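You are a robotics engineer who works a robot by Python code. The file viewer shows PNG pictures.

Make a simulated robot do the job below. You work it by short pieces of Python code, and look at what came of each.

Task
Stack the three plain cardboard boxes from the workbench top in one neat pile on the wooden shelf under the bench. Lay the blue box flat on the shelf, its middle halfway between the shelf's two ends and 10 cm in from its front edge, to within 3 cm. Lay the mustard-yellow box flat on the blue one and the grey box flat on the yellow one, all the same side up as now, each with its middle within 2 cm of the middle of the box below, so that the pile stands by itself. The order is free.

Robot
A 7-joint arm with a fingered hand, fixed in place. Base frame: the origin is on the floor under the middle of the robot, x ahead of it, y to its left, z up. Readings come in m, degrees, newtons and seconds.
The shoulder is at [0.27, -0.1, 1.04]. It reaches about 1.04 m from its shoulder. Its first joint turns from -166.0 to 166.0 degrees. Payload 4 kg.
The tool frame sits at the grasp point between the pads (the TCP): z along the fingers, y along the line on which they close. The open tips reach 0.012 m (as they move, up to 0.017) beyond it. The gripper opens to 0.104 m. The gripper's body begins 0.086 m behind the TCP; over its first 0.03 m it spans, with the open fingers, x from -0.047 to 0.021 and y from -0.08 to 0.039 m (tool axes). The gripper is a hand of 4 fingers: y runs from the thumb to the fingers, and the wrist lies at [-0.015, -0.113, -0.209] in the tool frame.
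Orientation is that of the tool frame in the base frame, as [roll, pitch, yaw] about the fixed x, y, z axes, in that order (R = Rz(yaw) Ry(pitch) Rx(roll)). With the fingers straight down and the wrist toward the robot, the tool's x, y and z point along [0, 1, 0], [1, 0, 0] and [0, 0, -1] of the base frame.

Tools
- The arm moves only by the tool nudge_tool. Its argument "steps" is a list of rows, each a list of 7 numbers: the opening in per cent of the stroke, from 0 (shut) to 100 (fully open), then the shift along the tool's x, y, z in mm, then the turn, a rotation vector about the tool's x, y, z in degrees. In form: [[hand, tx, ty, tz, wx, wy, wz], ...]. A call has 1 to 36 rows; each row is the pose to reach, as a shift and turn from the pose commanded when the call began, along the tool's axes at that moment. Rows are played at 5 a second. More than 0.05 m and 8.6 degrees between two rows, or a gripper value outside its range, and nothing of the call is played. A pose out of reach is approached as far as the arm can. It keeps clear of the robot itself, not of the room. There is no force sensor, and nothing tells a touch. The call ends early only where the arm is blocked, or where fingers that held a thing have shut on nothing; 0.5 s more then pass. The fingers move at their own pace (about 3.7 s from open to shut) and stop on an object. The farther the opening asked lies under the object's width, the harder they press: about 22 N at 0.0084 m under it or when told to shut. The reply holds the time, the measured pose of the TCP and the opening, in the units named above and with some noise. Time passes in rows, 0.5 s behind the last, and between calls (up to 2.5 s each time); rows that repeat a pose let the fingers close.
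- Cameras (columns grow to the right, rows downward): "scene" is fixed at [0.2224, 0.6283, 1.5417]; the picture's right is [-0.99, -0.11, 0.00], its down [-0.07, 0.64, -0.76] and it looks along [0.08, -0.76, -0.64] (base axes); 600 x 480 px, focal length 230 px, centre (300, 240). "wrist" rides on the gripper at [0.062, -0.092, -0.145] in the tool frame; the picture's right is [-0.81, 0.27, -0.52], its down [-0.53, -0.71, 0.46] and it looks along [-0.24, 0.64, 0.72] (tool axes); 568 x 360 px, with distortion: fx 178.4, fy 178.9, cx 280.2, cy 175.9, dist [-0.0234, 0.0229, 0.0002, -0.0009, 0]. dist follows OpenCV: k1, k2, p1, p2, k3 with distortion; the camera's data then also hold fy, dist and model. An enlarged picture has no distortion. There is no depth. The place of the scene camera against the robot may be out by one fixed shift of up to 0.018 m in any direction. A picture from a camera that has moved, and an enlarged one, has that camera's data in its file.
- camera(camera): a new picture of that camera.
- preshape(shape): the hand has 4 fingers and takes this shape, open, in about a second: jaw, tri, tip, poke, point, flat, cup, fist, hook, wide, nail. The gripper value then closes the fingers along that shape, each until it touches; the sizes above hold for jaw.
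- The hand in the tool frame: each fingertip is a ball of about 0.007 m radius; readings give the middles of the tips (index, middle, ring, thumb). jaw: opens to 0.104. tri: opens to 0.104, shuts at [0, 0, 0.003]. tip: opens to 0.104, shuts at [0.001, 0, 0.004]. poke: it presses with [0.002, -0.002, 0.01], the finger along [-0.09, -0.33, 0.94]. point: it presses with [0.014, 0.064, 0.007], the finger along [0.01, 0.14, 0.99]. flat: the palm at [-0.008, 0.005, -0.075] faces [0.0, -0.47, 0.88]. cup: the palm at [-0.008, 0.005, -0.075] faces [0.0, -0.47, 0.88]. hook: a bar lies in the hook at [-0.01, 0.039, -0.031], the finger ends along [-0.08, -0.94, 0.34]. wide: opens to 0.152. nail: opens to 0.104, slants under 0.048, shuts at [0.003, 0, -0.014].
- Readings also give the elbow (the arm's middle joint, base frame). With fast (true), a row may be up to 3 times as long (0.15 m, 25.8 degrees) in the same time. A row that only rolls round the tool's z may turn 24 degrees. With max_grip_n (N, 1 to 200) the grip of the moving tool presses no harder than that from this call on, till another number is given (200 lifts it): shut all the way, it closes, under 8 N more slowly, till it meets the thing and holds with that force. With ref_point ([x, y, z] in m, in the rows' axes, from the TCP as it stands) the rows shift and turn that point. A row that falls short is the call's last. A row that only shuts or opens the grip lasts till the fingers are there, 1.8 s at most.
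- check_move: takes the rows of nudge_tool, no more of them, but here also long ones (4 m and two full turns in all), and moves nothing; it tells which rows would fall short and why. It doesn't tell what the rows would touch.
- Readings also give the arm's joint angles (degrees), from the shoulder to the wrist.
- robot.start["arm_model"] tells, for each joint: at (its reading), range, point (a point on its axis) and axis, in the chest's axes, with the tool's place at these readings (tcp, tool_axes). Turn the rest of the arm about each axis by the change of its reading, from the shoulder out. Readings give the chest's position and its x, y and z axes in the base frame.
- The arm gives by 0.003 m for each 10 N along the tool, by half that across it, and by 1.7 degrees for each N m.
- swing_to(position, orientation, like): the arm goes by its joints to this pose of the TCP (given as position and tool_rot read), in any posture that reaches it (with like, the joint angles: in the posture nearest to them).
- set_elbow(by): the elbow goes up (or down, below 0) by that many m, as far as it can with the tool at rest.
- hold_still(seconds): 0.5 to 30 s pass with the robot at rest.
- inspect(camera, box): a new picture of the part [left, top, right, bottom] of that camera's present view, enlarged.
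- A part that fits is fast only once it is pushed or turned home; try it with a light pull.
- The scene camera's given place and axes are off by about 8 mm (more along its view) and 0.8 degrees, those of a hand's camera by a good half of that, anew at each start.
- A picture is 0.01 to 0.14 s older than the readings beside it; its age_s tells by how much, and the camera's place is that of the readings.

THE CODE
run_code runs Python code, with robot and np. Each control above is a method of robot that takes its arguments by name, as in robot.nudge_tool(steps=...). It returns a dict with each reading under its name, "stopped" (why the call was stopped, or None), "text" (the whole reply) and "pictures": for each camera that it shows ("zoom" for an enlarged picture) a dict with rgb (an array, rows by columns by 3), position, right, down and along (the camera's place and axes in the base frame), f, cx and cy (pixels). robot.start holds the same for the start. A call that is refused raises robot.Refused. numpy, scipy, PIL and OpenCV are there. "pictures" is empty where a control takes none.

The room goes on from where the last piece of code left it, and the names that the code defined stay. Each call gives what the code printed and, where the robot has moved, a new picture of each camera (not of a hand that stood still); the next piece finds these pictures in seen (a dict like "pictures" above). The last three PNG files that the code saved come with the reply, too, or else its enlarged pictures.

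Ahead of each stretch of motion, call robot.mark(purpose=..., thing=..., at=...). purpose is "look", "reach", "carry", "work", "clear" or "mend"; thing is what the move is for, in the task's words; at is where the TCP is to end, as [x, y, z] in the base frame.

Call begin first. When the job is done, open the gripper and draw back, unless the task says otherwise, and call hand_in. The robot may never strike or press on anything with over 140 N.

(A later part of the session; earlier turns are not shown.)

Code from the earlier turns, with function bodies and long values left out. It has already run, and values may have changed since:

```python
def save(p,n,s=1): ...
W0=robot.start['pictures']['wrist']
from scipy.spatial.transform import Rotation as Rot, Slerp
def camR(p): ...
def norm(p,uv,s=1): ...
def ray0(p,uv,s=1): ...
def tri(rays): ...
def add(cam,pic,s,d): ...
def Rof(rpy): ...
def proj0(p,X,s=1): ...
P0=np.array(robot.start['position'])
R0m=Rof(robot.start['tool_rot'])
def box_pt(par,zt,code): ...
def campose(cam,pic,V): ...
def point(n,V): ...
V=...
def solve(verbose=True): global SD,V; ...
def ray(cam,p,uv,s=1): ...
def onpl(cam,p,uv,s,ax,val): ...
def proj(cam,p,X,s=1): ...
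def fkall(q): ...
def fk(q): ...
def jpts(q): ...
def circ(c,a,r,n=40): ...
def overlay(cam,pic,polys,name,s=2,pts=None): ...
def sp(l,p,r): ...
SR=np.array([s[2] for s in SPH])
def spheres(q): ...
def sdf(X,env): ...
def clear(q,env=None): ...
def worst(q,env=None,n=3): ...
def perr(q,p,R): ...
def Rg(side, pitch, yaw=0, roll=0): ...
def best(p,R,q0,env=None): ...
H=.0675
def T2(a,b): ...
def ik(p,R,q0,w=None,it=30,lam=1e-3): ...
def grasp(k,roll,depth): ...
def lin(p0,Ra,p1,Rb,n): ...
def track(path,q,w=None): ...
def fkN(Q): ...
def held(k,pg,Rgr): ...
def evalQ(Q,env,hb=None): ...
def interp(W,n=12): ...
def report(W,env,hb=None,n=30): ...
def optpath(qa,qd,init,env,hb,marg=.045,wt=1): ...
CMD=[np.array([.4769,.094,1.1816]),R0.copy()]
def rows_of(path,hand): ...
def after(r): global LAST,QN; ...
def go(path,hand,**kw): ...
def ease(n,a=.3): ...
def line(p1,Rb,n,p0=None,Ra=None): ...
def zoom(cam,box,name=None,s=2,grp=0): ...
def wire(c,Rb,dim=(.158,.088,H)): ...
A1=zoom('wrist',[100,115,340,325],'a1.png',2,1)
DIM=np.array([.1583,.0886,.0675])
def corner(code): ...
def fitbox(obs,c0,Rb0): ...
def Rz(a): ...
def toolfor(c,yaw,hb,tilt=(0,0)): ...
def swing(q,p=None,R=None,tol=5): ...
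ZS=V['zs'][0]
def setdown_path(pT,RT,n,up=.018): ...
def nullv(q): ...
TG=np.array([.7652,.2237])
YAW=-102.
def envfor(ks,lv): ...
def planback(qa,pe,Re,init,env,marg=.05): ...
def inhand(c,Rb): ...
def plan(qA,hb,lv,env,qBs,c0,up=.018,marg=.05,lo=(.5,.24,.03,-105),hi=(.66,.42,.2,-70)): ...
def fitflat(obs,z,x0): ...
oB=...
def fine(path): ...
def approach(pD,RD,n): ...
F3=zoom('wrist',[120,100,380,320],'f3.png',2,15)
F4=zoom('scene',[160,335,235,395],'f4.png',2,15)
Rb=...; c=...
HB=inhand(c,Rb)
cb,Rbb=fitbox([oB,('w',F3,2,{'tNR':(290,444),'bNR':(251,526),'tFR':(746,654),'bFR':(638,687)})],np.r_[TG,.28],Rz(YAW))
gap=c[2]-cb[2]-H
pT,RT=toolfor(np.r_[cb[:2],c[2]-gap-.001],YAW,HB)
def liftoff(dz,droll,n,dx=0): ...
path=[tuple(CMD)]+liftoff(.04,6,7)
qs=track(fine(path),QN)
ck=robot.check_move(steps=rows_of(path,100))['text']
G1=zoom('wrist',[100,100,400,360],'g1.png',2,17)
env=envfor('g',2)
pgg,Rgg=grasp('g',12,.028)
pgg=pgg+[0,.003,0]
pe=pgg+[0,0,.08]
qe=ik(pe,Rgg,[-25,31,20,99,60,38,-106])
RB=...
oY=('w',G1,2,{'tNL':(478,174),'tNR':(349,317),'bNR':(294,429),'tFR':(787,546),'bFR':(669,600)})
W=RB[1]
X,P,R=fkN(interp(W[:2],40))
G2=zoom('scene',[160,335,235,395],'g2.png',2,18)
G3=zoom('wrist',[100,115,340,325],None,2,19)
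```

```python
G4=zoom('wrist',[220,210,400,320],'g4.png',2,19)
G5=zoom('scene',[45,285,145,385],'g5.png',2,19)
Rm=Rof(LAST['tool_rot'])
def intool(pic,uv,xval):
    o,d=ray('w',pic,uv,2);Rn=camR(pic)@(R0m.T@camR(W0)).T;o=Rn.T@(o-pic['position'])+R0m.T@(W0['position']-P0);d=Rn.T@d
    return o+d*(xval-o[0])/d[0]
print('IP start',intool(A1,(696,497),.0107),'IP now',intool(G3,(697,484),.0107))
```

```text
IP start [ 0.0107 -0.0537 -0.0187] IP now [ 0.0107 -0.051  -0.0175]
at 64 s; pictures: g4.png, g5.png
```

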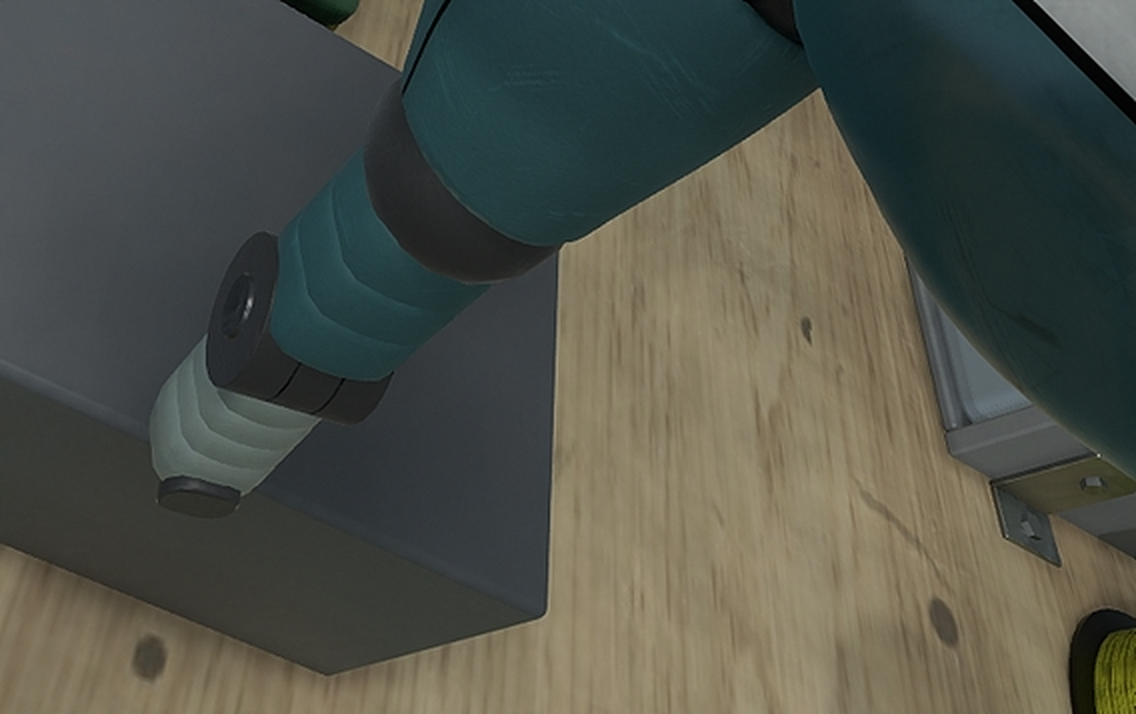

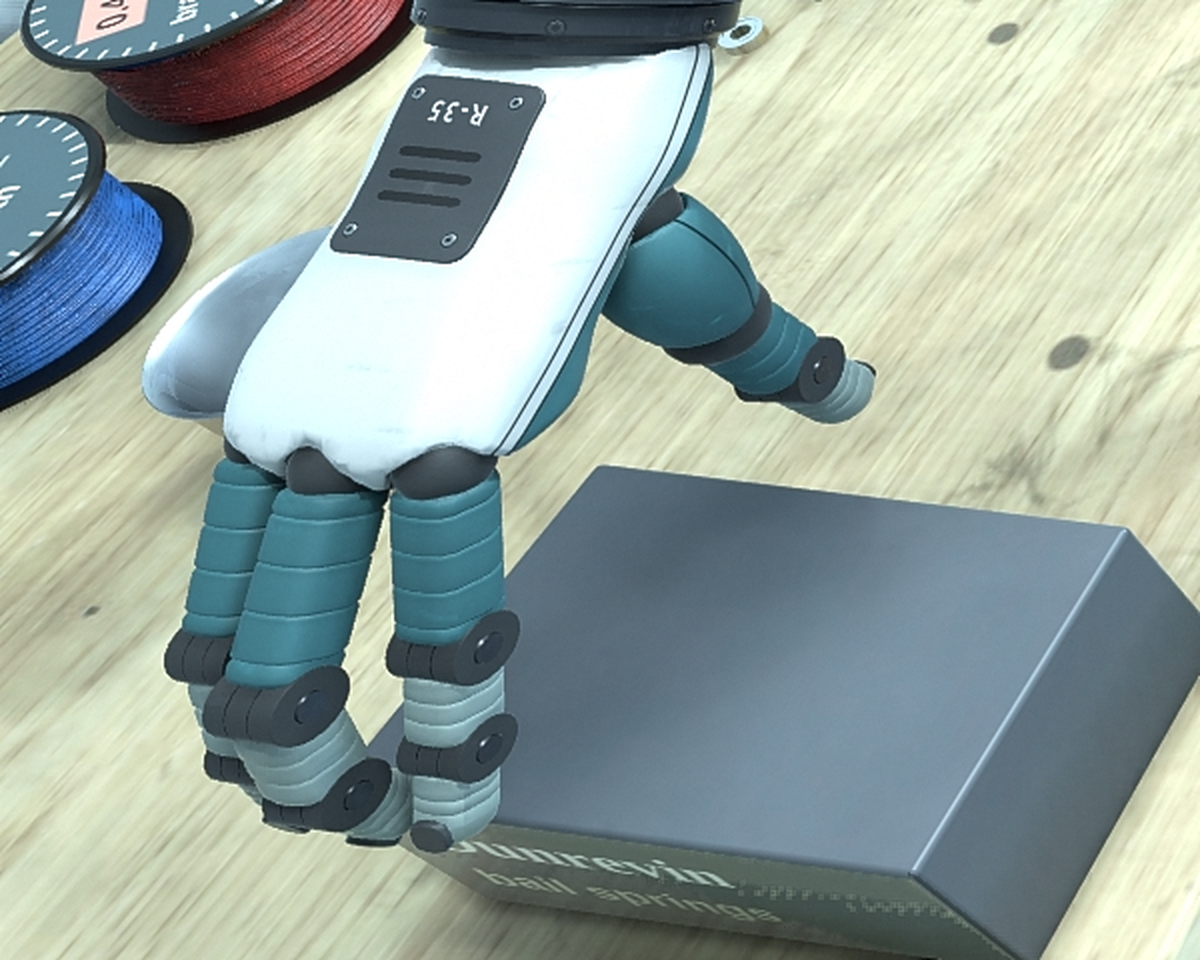

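```python
path=line(pgg+[.001,0,0],Rgg,8)
path=[(p+[0,-.0012 if i<6 else 0,0],R) for i,(p,R) in enumerate(path)]
r=go(path,100)
assert abs(r['position'][2]-pgg[2])<.004 and abs(r['fingertips'][3][1]+.059)<.004
r=go([tuple(CMD)],55)
G6=zoom('wrist',[120,100,380,320],None,2,20)
overlay('w',G6,wire(np.r_[V['g'][:2],V['zt'][0]+H/2],Rz(np.degrees(V['g'][2])),DIM),'g6.png')
G7=zoom('scene',[55,300,175,396],'g7.png',2,20)
```

```text
clock: 66.4
position: [0.7072, 0.4336, 0.8946]
tool_rot: [167.6, -0.4, 180.0]
finger_gap: 0.1
shape: jaw
fingertips: [[0.0056, 0.062, 0.0016], [-0.0106, 0.0585, 0.0036], [-0.0283, 0.0597, 0.0004], [-0.0011, -0.0623, -0.0002]]
joint angles: [-11.8, 49.1, 41.7, 97.5, 40.9, 14.2, -93.9]
elbow: [0.5976, -0.0049, 1.2955]
joints allow a turn about the tool's z of: [360.0, -150.0]
chest position: [0.2723, -0.0002, 1.0393]
chest axes: [[1.0, 0.0, -0.0016], [0.0, 1.0, 0.0003], [0.0016, -0.0003, 1.0]]
stopped None | cmd [0.7069 0.4323 0.8909] fk [0.7051 0.4343 0.8961] rot err [ 0.3999  0.4001 -0.0243]
clock: 67.7
position: [0.7057, 0.4327, 0.8937]
tool_rot: [167.4, -0.1, 179.8]
finger_gap: 0.0933
shape: jaw
fingertips: [[0.006, 0.0603, 0.0019], [-0.011, 0.0494, 0.0038], [-0.0275, 0.0502, -0.0001], [0.0002, -0.0507, 0.0039]]
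joint angles: [-11.5, 49.3, 42.1, 97.5, 40.9, 14.0, -94.3]
elbow: [0.6005, -0.0033, 1.2945]
joints allow a turn about the tool's z of: [360.0, -150.0]
chest position: [0.2724, 0.0, 1.0393]
chest axes: [[1.0, 0.0, -0.0017], [0.0, 1.0, 0.0002], [0.0017, -0.0002, 1.0]]
stopped None | cmd [0.7069 0.4323 0.8909] fk [0.7058 0.4346 0.8964] rot err [ 0.6002  0.0991 -0.2234]
at 68 s; pictures: scene, wrist, g6.png, g7.png
```

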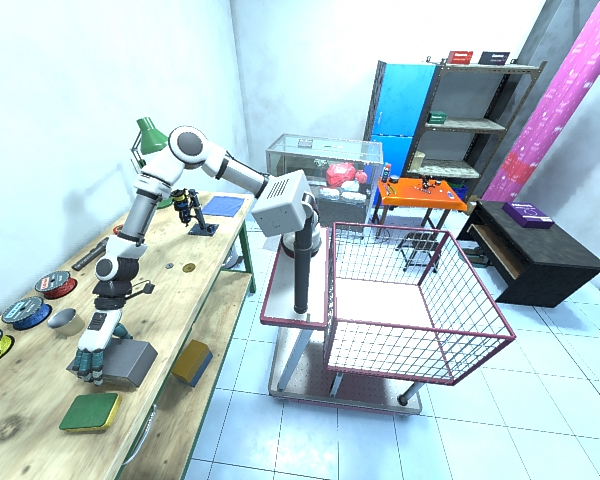

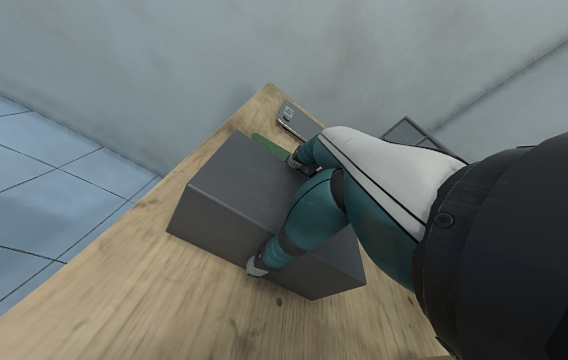

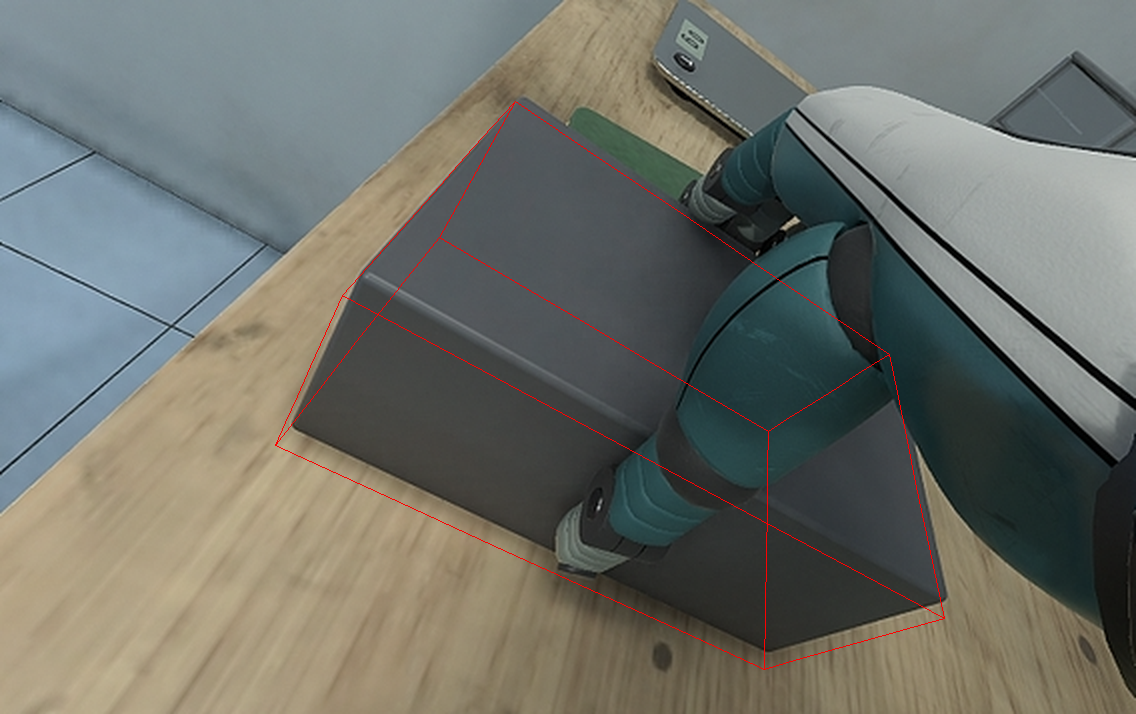

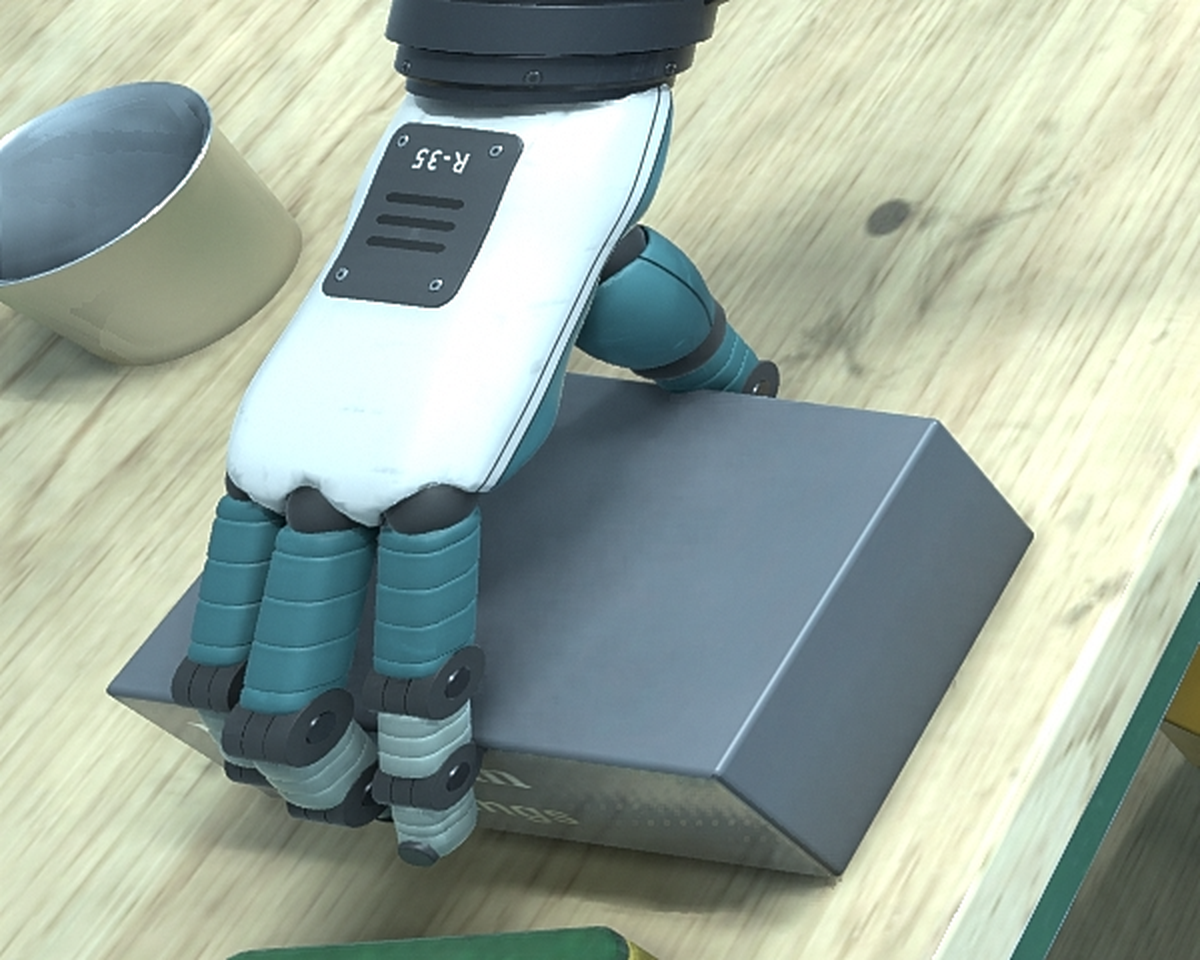

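```python
robot.mark(purpose='carry',thing='grey box',at=[float(TG[0]),float(TG[1]),.426])
p0=CMD[0].copy()
path=[(p0+[-.03*t*t,0,.08*t],CMD[1]) for t in ease(7)]
r=go(path,55)
H1=zoom('wrist',[120,100,380,320],'h1.png',2,21)
H2=zoom('scene',[35,285,165,389],'h2.png',2,21)
```

```text
clock: 70.2
position: [0.6774, 0.4315, 0.9705]
tool_rot: [167.9, -0.3, -179.9]
finger_gap: 0.0931
shape: jaw
fingertips: [[0.0054, 0.0585, 0.0031], [-0.0115, 0.0478, 0.0038], [-0.0281, 0.0493, 0.0003], [0.0006, -0.0532, 0.0024]]
joint angles: [-13.5, 38.4, 40.1, 100.0, 41.0, 18.9, -86.0]
elbow: [0.5429, -0.0078, 1.3526]
joints allow a turn about the tool's z of: [50.0, -160.0]
chest position: [0.2725, 0.0003, 1.0392]
chest axes: [[1.0, 0.0, -0.0018], [0.0, 1.0, -0.0001], [0.0018, 0.0001, 1.0]]
stopped None | cmd [0.6769 0.4323 0.9709] fk [0.6759 0.4328 0.9735] rot err [0.0997 0.3001 0.0768]
at 70 s; pictures: scene, wrist, h1.png, h2.png
```

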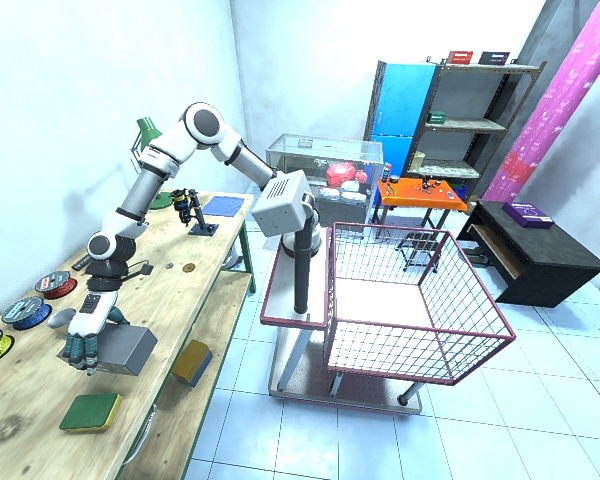

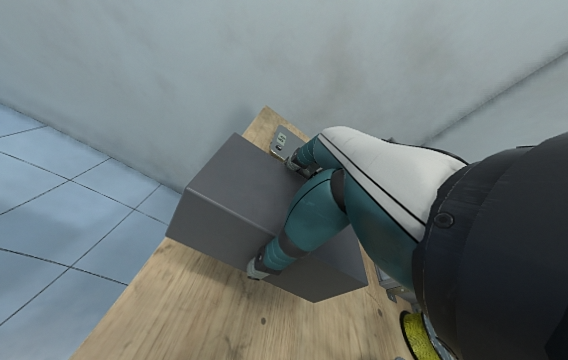

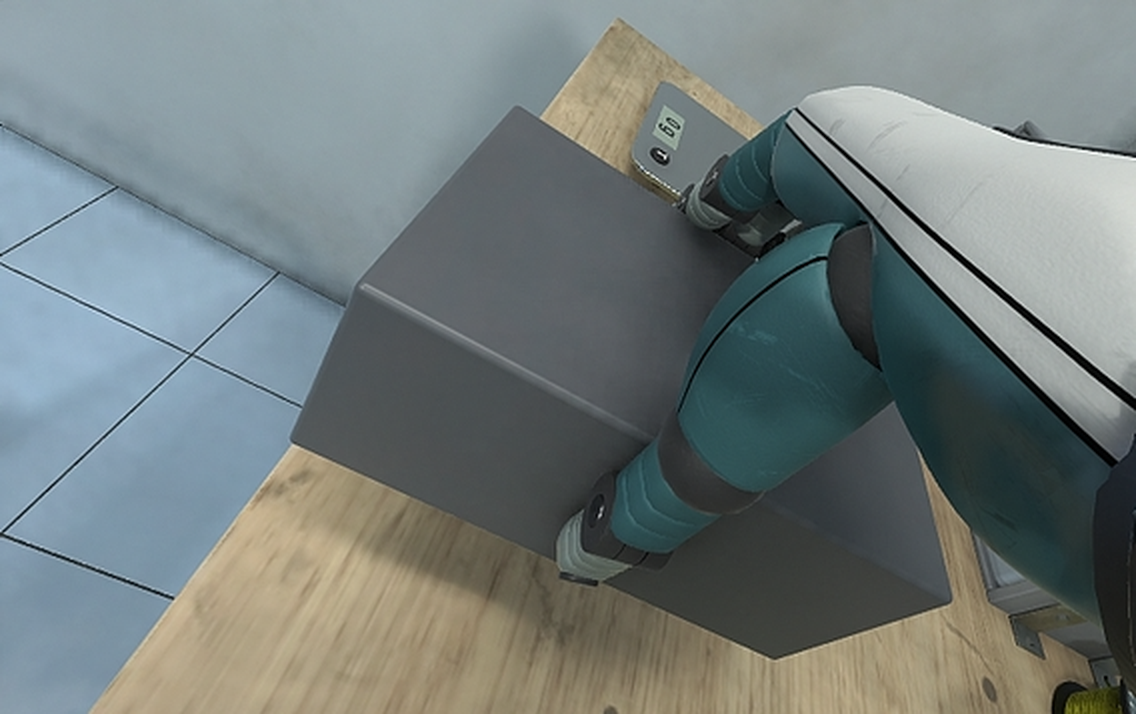

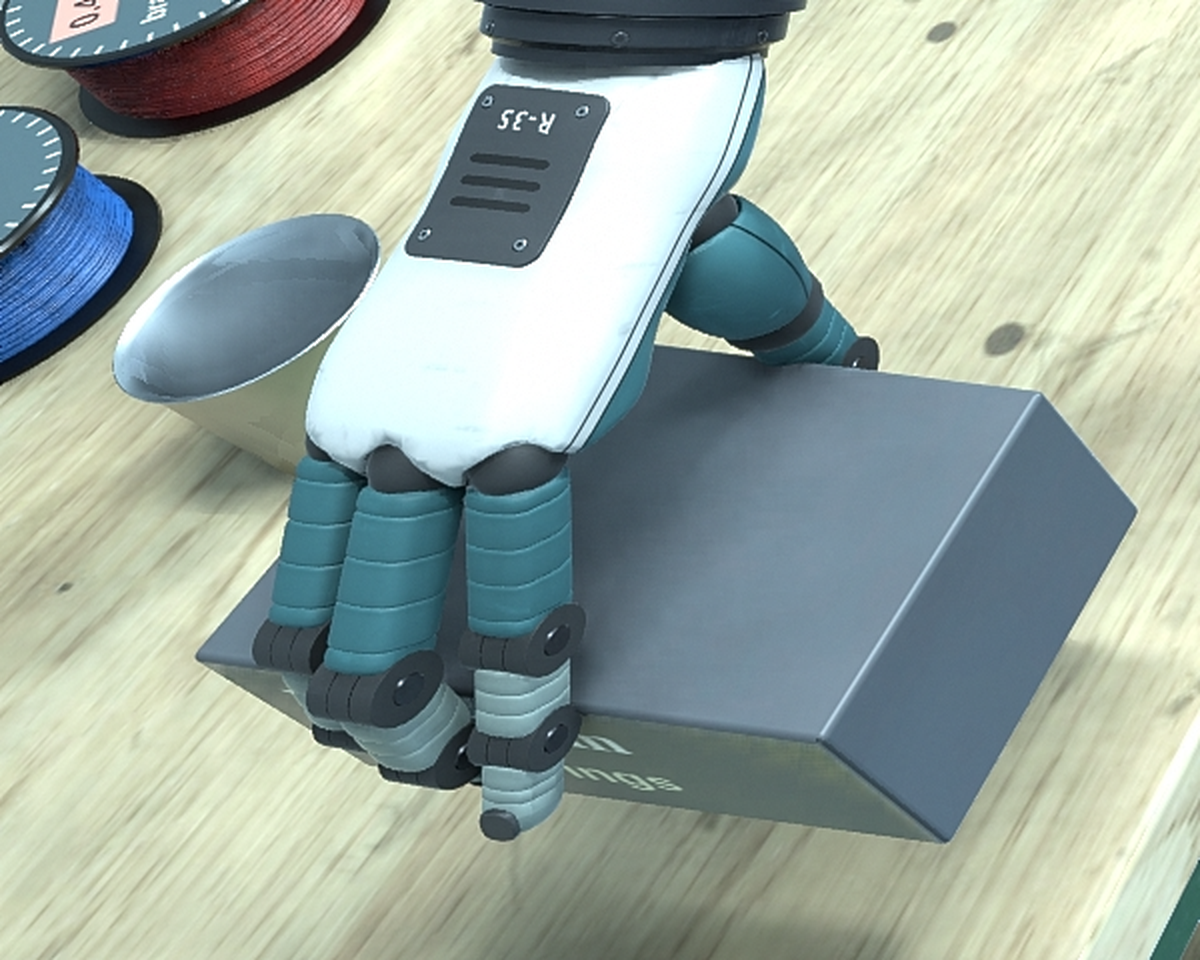

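```python
c,Rb=fitbox([('w',H1,2,{'tNL':(517,104),'tNR':(358,284),'bNR':(289,440),'tFR':(953,602),'bFR':(774,660)}),('s',H2,2,{'tNR':(1040,392),'tNL':(821,740),'tFL':(194,657),'bNL':(947,843),'bNR':(1138,510)})],[.68,.43,.966],np.eye(3));HB=inhand(c,Rb)
fitflat([('s',G2,2,{'tNR':(398,687),'bNR':(468,774),'tFL':(524,63)}),oY],ZS+1.5*H,[.76,.22,-100])
TG=np.array([.7655,.2245]);YAW=-102.
env=envfor('',2)
PLS=[plan(QN,HB,2,env,qb,[.6,.36,.07,-80],up=.013) for qb in([[-48,53,64,93,85,-58,-96]],[[-35,50,50,90,30,15,-85],[-60,72,25,100,45,-55,-30]])]
```

```text
box [0.6815 0.4315 0.9635] rpy [-1.4385 -1.0699  0.0908] rms px 2.19
in hand [-0.0046 -0.0023  0.0071] rel [-13.4405  -1.0324   0.2888]
tips in box [array([-0.0096,  0.0583, -0.0156]), array([ 0.0072,  0.048 , -0.0191]), array([ 0.0239,  0.0486, -0.0156]), array([-0.0053, -0.0506, -0.0409])]
flat [   0.7667    0.2245 -103.7861] rms 1.9
cost 48.45021259351579 C [  0.6535   0.2938   0.053  -70.0003] [2.0973 3.7958]
 seg 0 to [-42.  54.  62. 105.  64. -62. -74.] [0.417 0.579 0.922] tilt 4 dev 0.06 sink 0.000
      [('top', (22, 67), 0.045), ('mcam', (30, 14), 0.048), ('drawer', (17, 67), 0.089), ('hL', (23, 67), 0.123), ('mast', (30, 12), 0.146)]
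 seg 1 to [-73.  89. -21. 104.  23. -46.  39.] [0.653 0.298 0.477] tilt 6 dev 0.10 sink 0.000
      [('deck', (30, 12), 0.043), ('hL', (12, 39), 0.044), ('mast', (30, 4), 0.045), ('mcam', (10, 4), 0.046), ('pile', (29, 67), 0.046)]
    [-73.  89. -21. 104.  23. -46.  39.] [('deck', 12, 0.043), ('mast', 4, 0.045), ('drawer', 21, 0.059)]
    [-72.  91. -22. 100.  33. -40.  38.] [('drawer', 21, 0.048), ('deck', 11, 0.049), ('mast', 4, 0.049)]
    [-72.  94. -25.  94.  44. -32.  35.] [('drawer', 21, 0.042), ('mast', 4, 0.051), ('deck', 10, 0.053)]
    [-72.  98. -30.  88.  62. -23.  27.] [('drawer', 19, 0.033), ('pile', 27, 0.036), ('deck', 8, 0.036)]
    [-72.  99. -31.  85.  70. -21.  21.] [('drawer', 18, 0.027), ('deck', 8, 0.027), ('pile', 27, 0.031)]
cost 38.1143330310312 C [  0.655    0.3015   0.0538 -70.0037] [3.0028 3.7428]
 seg 0 to [-34.  45.  49. 106.  28.  -6. -67.] [0.427 0.568 0.933] tilt 2 dev 0.02 sink 0.000
      [('top', (22, 62), 0.046), ('drawer', (15, 67), 0.086), ('mcam', (30, 5), 0.09), ('hL', (22, 62), 0.125), ('mast', (30, 0), 0.175)]
 seg 1 to [-59.  73.  22. 103.  25. -55. -28.] [0.474 0.532 0.612] tilt 4 dev 0.03 sink 0.000
      [('hL', (20, 69), 0.046), ('mcam', (23, 4), 0.047), ('top', (13, 69), 0.048), ('deck', (30, 17), 0.066), ('cartleg', (30, 17), 0.088)]
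 seg 2 to [-73.  89. -21. 103.  23. -46.  40.] [0.655 0.305 0.478] tilt 5 dev 0.04 sink 0.002
      [('deck', (30, 11), 0.044), ('pile', (28, 67), 0.044), ('mast', (30, 4), 0.045), ('mcam', (0, 5), 0.05), ('drawer', (30, 21), 0.058)]
    [-73.  89. -21. 103.  23. -46.  40.] [('deck', 11, 0.044), ('mast', 4, 0.045), ('drawer', 21, 0.058)]
    [-72.  91. -22.  99.  33. -40.  38.] [('drawer', 21, 0.047), ('mast', 4, 0.049), ('deck', 11, 0.05)]
    [-72.  94. -25.  94.  44. -32.  35.] [('drawer', 21, 0.042), ('mast', 4, 0.051), ('deck', 10, 0.054)]
    [-72.  98. -30.  88.  62. -23.  27.] [('drawer', 19, 0.033), ('pile', 27, 0.036), ('deck', 8, 0.036)]
    [-72.  99. -31.  85.  70. -21.  21.] [('drawer', 18, 0.027), ('deck', 8, 0.027), ('pile', 27, 0.031)]
at 70 s; pictures: none, as the robot has not moved
```

```python
PGy=PLS[0];W=PGy['W']
swing(W[1]);assert LAST['finger_gap']>.085
report([QN,W[2]],env,HB)
assert evalQ(interp([QN,W[2]],40),env,HB)[0].min()>.03
swing(W[2]-1.0*nullv(W[2]),PGy['pC'],PGy['RC'])
H3=zoom('wrist',[120,100,380,320],'h3.png',2,22)
H4=zoom('scene',[160,335,250,425],'h4.png',2,22)
qs=track(fine(approach(PGy['pD'],PGy['RD'],12)),QN)
for q in qs[5::6]: print(q.round(1),worst(q,env))
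```

```text
clock: 72.8
position: [0.4155, 0.5801, 0.9216]
tool_rot: [165.7, 2.3, 143.3]
finger_gap: 0.0937
shape: jaw
fingertips: [[0.0067, 0.0591, 0.0037], [-0.0107, 0.0474, 0.0045], [-0.0277, 0.0488, 0.0011], [-0.0012, -0.0521, 0.0029]]
joint angles: [-43.9, 51.8, 59.1, 105.1, 64.9, -59.6, -72.8]
elbow: [0.4947, 0.1636, 1.2858]
chest position: [0.2708, 0.0007, 1.04]
chest axes: [[1.0, 0.0, -0.0015], [0.0, 1.0, -0.0007], [0.0015, 0.0007, 1.0]]
stopped None | cmd [0.4174 0.5795 0.9216] fk [0.4164 0.5799 0.9234] rot err [0.2569 0.1408 0.0293]
joint err [-1.6266 -2.3264 -3.0592 -0.0579  1.3267  2.4231  1.3582]
 seg 0 to [-73.  89. -21. 104.  23. -46.  39.] [0.653 0.298 0.477] tilt 6 dev 0.09 sink 0.000
      [('hL', (12, 39), 0.036), ('mcam', (10, 4), 0.037), ('deck', (30, 12), 0.043), ('mast', (30, 4), 0.045), ('pile', (30, 67), 0.046)]
clock: 75.7
position: [0.6533, 0.296, 0.4766]
tool_rot: [169.4, -4.2, 109.9]
finger_gap: 0.0918
shape: jaw
fingertips: [[0.0059, 0.0595, 0.0035], [-0.0107, 0.0474, 0.0045], [-0.0277, 0.0488, 0.0011], [-0.0002, -0.052, 0.0042]]
joint angles: [-72.2, 88.3, -19.9, 104.3, 23.6, -46.3, 37.6]
elbow: [0.4139, 0.2991, 1.0152]
chest position: [0.2709, 0.0006, 1.04]
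chest axes: [[1.0, 0.0, -0.0016], [0.0, 1.0, -0.0007], [0.0016, 0.0007, 1.0]]
stopped None | cmd [0.6531 0.2979 0.4768] fk [0.6539 0.2984 0.4794] rot err [-0.1204 -0.0658  0.0746]
joint err [ 1.1973 -0.748   1.1879  0.2064  0.5462 -0.6349 -2.3523]
[-71.6  89.  -20.  103.2  25.1 -45.1  37.7] [('deck', 11, 0.049), ('mast', 4, 0.052), ('drawer', 21, 0.055)]
[-70.5  90.4 -21.1 100.2  30.9 -41.1  36.8] [('drawer', 21, 0.045), ('deck', 11, 0.056), ('mast', 3, 0.057)]
[-69.8  92.5 -23.1  96.1  39.2 -35.6  34.9] [('drawer', 21, 0.039), ('top', 14, 0.05), ('mast', 3, 0.06)]
[-70.   95.2 -26.1  91.3  50.2 -29.2  31.1] [('drawer', 19, 0.034), ('pile', 27, 0.045), ('top', 14, 0.045)]
[-71.2  98.2 -29.8  86.9  63.9 -23.   24.8] [('drawer', 18, 0.028), ('pile', 27, 0.034), ('deck', 8, 0.036)]
[-71.8  99.2 -31.1  85.4  70.3 -20.9  21. ] [('drawer', 18, 0.027), ('deck', 8, 0.027), ('pile', 27, 0.031)]
at 76 s; pictures: scene, wrist, h3.png, h4.png
```

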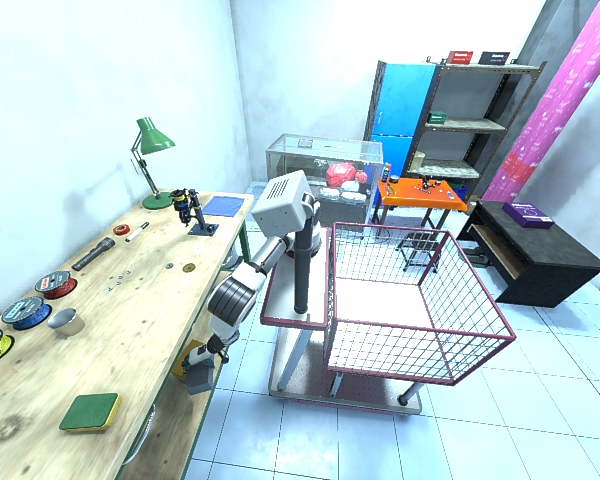

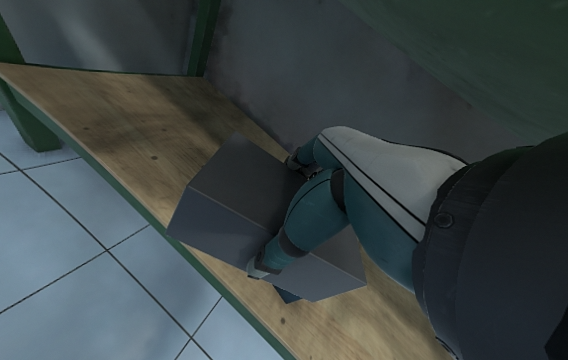

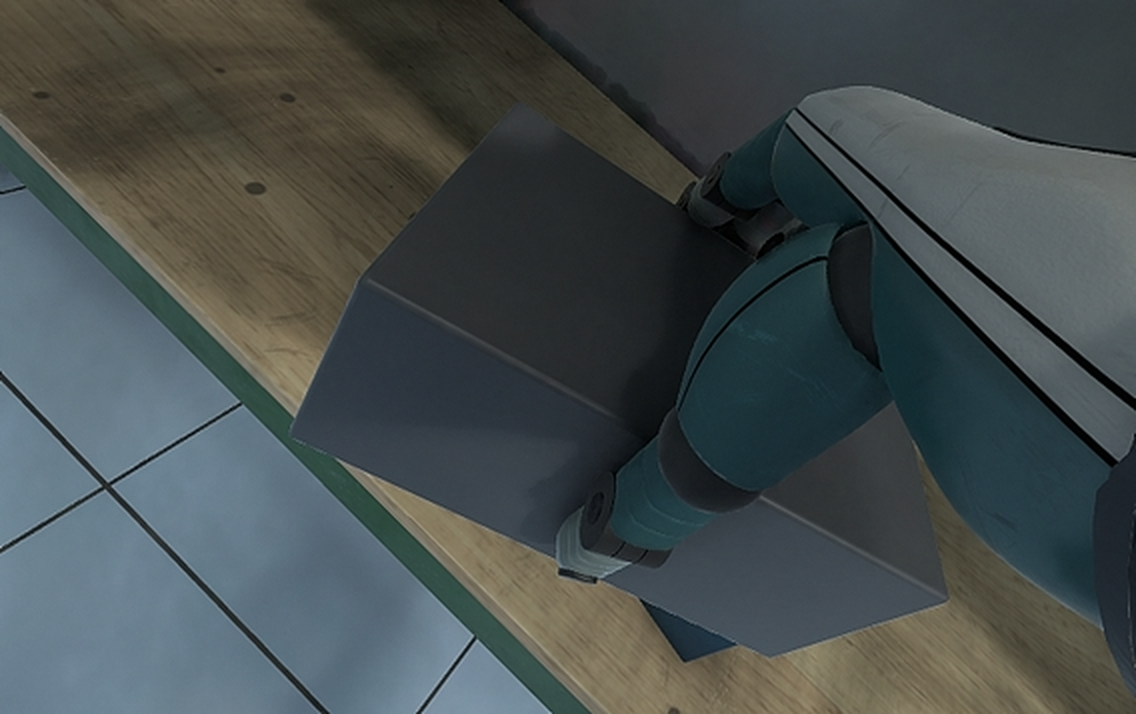

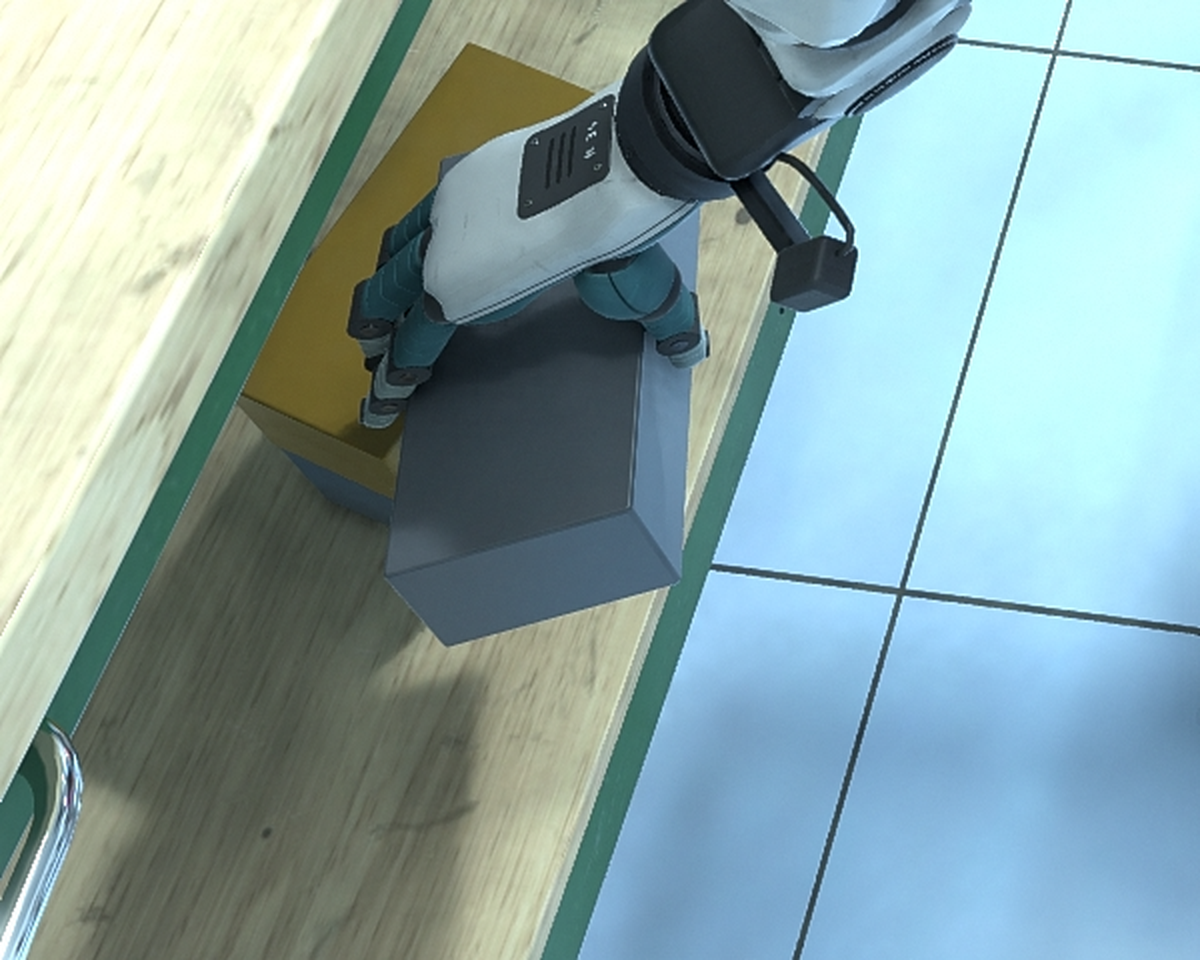

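```python
c,Rb=fitbox([('w',H3,2,{'tNL':(520,100),'tNR':(361,278),'bNR':(289,435),'tFR':(949,601),'bFR':(771,658)}),('s',H4,2,{'tNL':(385,577),'tNR':(630,508),'bNR':(681,582),'bNL':(445,646),'tFL':(441,158)})],CMD[0]+CMD[1]@HB[0],CMD[1]@HB[1]);HB=inhand(c,Rb)
pD,RD=toolfor(np.r_[TG,ZS+H*2.5+.011],YAW,HB)
path=approach(pD,RD,13);qs=track(fine(path),QN)
for q in qs[5::6]: print(q.round(1),worst(q,env))
print(evalQ(qs,env,HB)[0][:,len(SR):,list(env).index('pile')].min(1))
ck=robot.check_move(steps=rows_of(path,55))['text'];assert 'every row' in ck
assert min(clear(q,env)[:,:2].min() for q in qs)>.02
r=go(path,55);print('pred',qs[-1],QN-qs[-1],worst(QN,env))
H5=zoom('wrist',[110,110,380,330],'h5.png',2,23)
H6=zoom('scene',[160,330,235,390],'h6.png',2,23)
```

```text
box [0.6517 0.2956 0.4685] rpy [ -3.135    3.7057 -70.1494] rms px 1.07
in hand [-0.0023 -0.0035  0.0076] rel [-13.7166  -0.6142   0.142 ]
tips in box [array([-0.008 ,  0.0602, -0.0147]), array([ 0.0085,  0.0487, -0.0188]), array([ 0.0256,  0.0493, -0.0153]), array([-0.0022, -0.0479, -0.0419])]
[-71.6  88.9 -20.  103.3  24.9 -45.3  37.7] [('deck', 11, 0.049), ('mast', 4, 0.051), ('drawer', 21, 0.056)]
[-70.7  90.2 -21.  100.8  29.8 -41.9  37. ] [('drawer', 21, 0.047), ('deck', 11, 0.054), ('mast', 4, 0.056)]
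[-70.   92.1 -22.7  97.1  37.2 -36.9  35.3] [('drawer', 21, 0.041), ('top', 14, 0.053), ('mast', 3, 0.059)]
[-69.9  94.5 -25.2  92.7  46.8 -31.2  32.2] [('drawer', 19, 0.037), ('top', 14, 0.047), ('pile', 27, 0.05)]
[-70.9  97.5 -28.7  88.2  59.6 -24.9  26.8] [('drawer', 19, 0.031), ('pile', 27, 0.035), ('deck', 8, 0.041)]
[-71.8  99.4 -31.1  85.5  69.6 -21.3  21.2] [('deck', 8, 0.026), ('drawer', 18, 0.028), ('pile', 27, 0.03)]
[0.0446 0.0444 0.0443 0.0438 0.0433 0.0428 0.042  0.0412 0.0404 0.0393 0.0382 0.0371 0.0359 0.0346 0.0334 0.0322 0.0309 0.0297 0.0284 0.0272 0.026  0.0247
 0.0235 0.0222 0.021  0.0197 0.0185 0.0174 0.0162 0.0151 0.0143 0.0135 0.0127 0.0122 0.0117 0.0112 0.0111 0.0109 0.0107]
clock: 78.6
position: [0.7672, 0.2281, 0.4372]
tool_rot: [166.6, -0.8, 78.1]
finger_gap: 0.0906
shape: jaw
fingertips: [[0.0059, 0.0558, 0.0037], [-0.0107, 0.0474, 0.0045], [-0.0277, 0.0488, 0.0011], [0.0015, -0.0523, 0.0039]]
joint angles: [-72.5, 99.4, -32.0, 85.8, 70.0, -20.4, 21.9]
elbow: [0.4124, 0.2864, 0.9367]
joints allow a turn about the tool's z of: [0.0, -230.0]
chest position: [0.2709, 0.0006, 1.04]
chest axes: [[1.0, 0.0, -0.0017], [0.0, 1.0, -0.0006], [0.0017, 0.0006, 1.0]]
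stopped None | cmd [0.7675 0.2264 0.4354] fk [0.768  0.2272 0.4393] rot err [0.2313 0.2739 0.0962]
pred [-71.9433  99.5885 -31.3316  85.2028  71.182  -20.9673  20.1501] [-0.5567 -0.1885 -0.6684  0.5972 -1.182   0.5673  1.7499] [('deck', 8, 0.025), ('drawer', 18, 0.026), ('pile', 27, 0.034)]
at 79 s; pictures: scene, wrist, h5.png, h6.png
```

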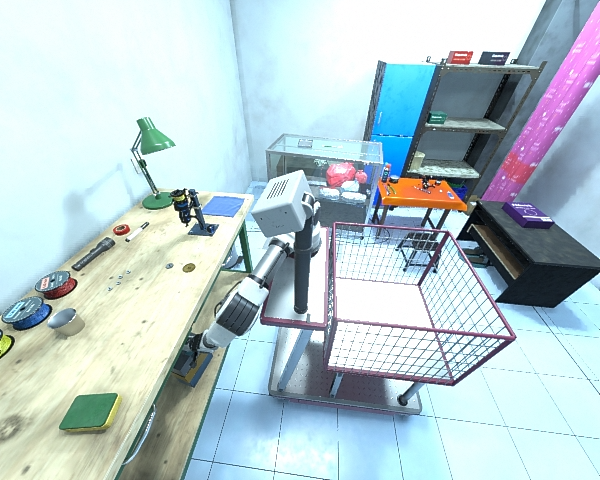

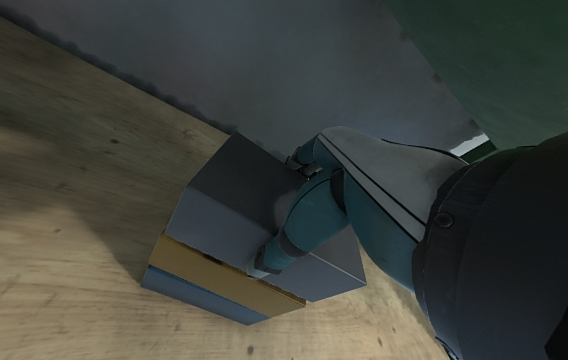

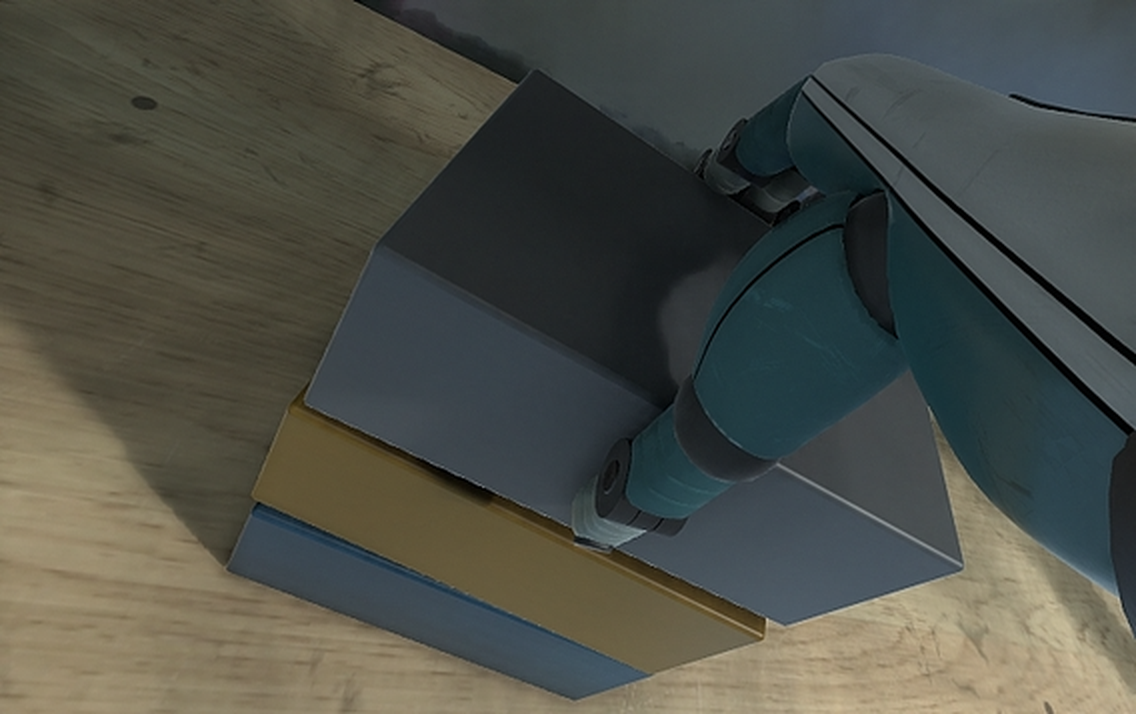

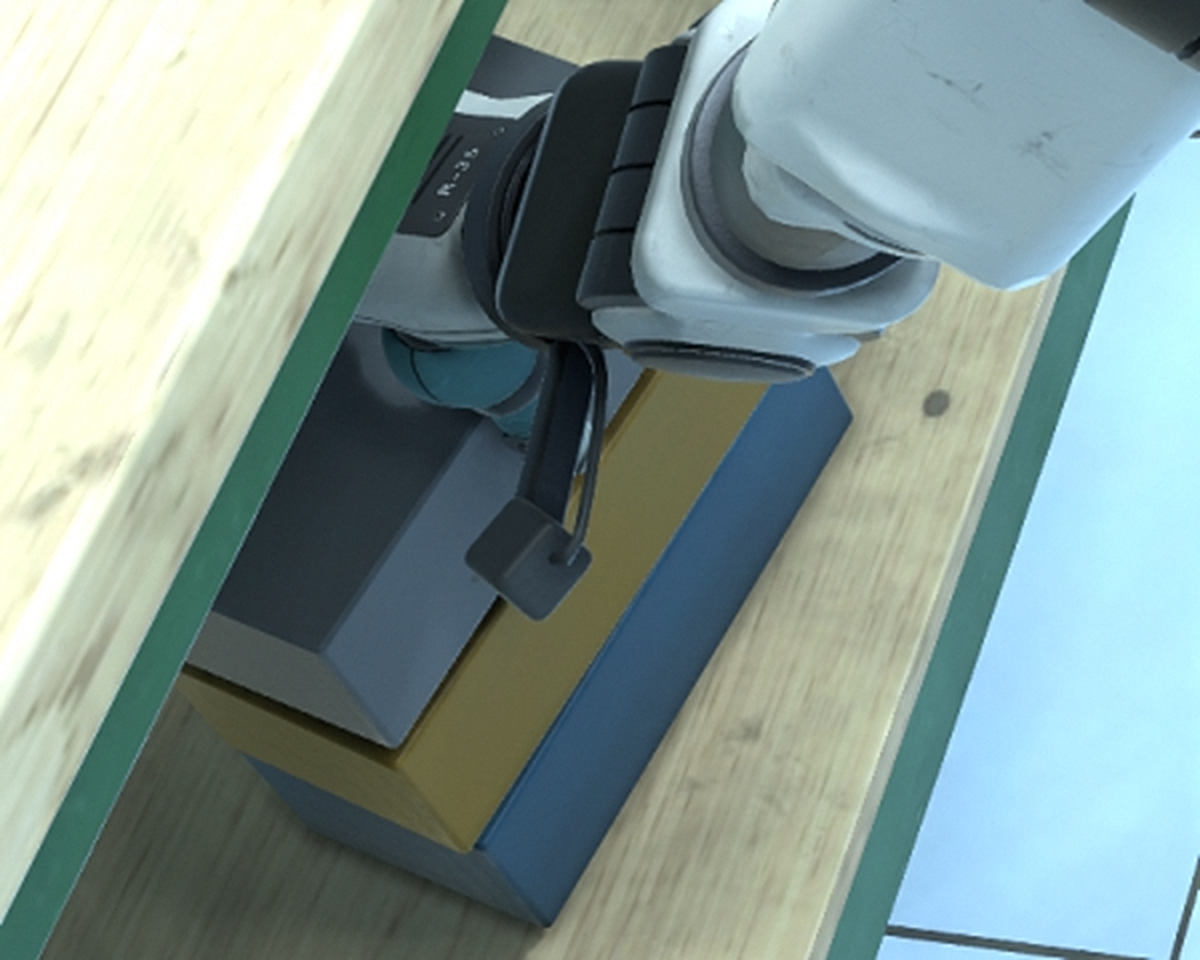

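```python
c,Rb=fitbox([('w',H5,2,{'tNL':(534,68),'tNR':(376,245),'bNR':(303,403),'tFR':(965,569),'bFR':(785,626)}),('s',H6,2,{'tNR':(322,654),'bNR':(394,749)})],CMD[0]+CMD[1]@HB[0],CMD[1]@HB[1]);HB=inhand(c,Rb)
cy,Rby=fitbox([('w',H5,2,{'tNR':(289,408),'bNR':(251,497),'tFR':(765,637),'bFR':(650,675)}),('s',H6,2,{'tNR':(398,767),'bNR':(468,854)}),('s',G2,2,{'tFL':(524,63)})],np.r_[TG,.35],Rz(YAW))
a=tri([ray('w',H5,(303,403),2),ray('s',H6,(394,749),2)])[0];b=tri([ray('w',H5,(289,408),2),ray('s',H6,(398,767),2)])[0];print('corner diff',a-b)
gap=c[2]-cy[2]-H;print('gap',gap,'off',c-cy)
assert .005<gap<.018 and np.linalg.norm((c-cy)[:2])<.006
pT,RT=toolfor(np.r_[cy[:2]-[.0005,0],c[2]-gap-.0015],YAW,HB)
path=setdown_path(pT,RT,6,up=.005);qs=track(fine(path),QN);print(worst(qs[-1],env))
ck=robot.check_move(steps=rows_of(path,55))['text'];assert 'every row' in ck
r=go(path,55);print(worst(QN,env))
H7=zoom('wrist',[110,110,380,330],'h7.png',2,24)
H8=zoom('scene',[160,330,235,390],'h8.png',2,24)
```

```text
box [0.7665 0.2235 0.4274] rpy [  -0.0432    0.1919 -101.996 ] rms px 0.87
in hand [-0.0031 -0.0023  0.0076] rel [-13.7594  -0.4268   0.1003]
tips in box [array([-0.0088,  0.0555, -0.0161]), array([ 0.0078,  0.0475, -0.019 ]), array([ 0.0248,  0.0481, -0.0155]), array([-0.0046, -0.0495, -0.042 ])]
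box [0.7659 0.2251 0.3507] rpy [  -0.2722    0.2194 -103.5856] rms px 1.28
corner diff [ 0.0001 -0.0025  0.0057]
gap 0.009205310418215762 off [ 0.0006 -0.0015  0.0767]
[('deck', 8, 0.01), ('pile', 27, 0.019), ('drawer', 17, 0.032)]
clock: 80.0
position: [0.766, 0.2287, 0.4268]
tool_rot: [166.6, -0.2, 78.1]
finger_gap: 0.0909
shape: jaw
fingertips: [[0.0065, 0.0575, 0.0028], [-0.0107, 0.0474, 0.0045], [-0.0277, 0.0488, 0.0011], [0.0009, -0.0527, 0.0038]]
joint angles: [-72.9, 100.7, -32.4, 84.1, 73.7, -19.4, 18.7]
elbow: [0.4121, 0.2862, 0.9283]
joints allow a turn about the tool's z of: [0.0, -240.0]
chest position: [0.2707, 0.0004, 1.0401]
chest axes: [[1.0, 0.0, -0.0014], [0.0, 1.0, -0.0005], [0.0014, 0.0005, 1.0]]
stopped None | cmd [0.7664 0.2279 0.4247] fk [0.7661 0.2291 0.4301] rot err [-0.1589  0.4007  0.0979]
[('deck', 8, 0.016), ('pile', 27, 0.025), ('drawer', 17, 0.03)]
at 80 s; pictures: scene, wrist, h7.png, h8.png
```

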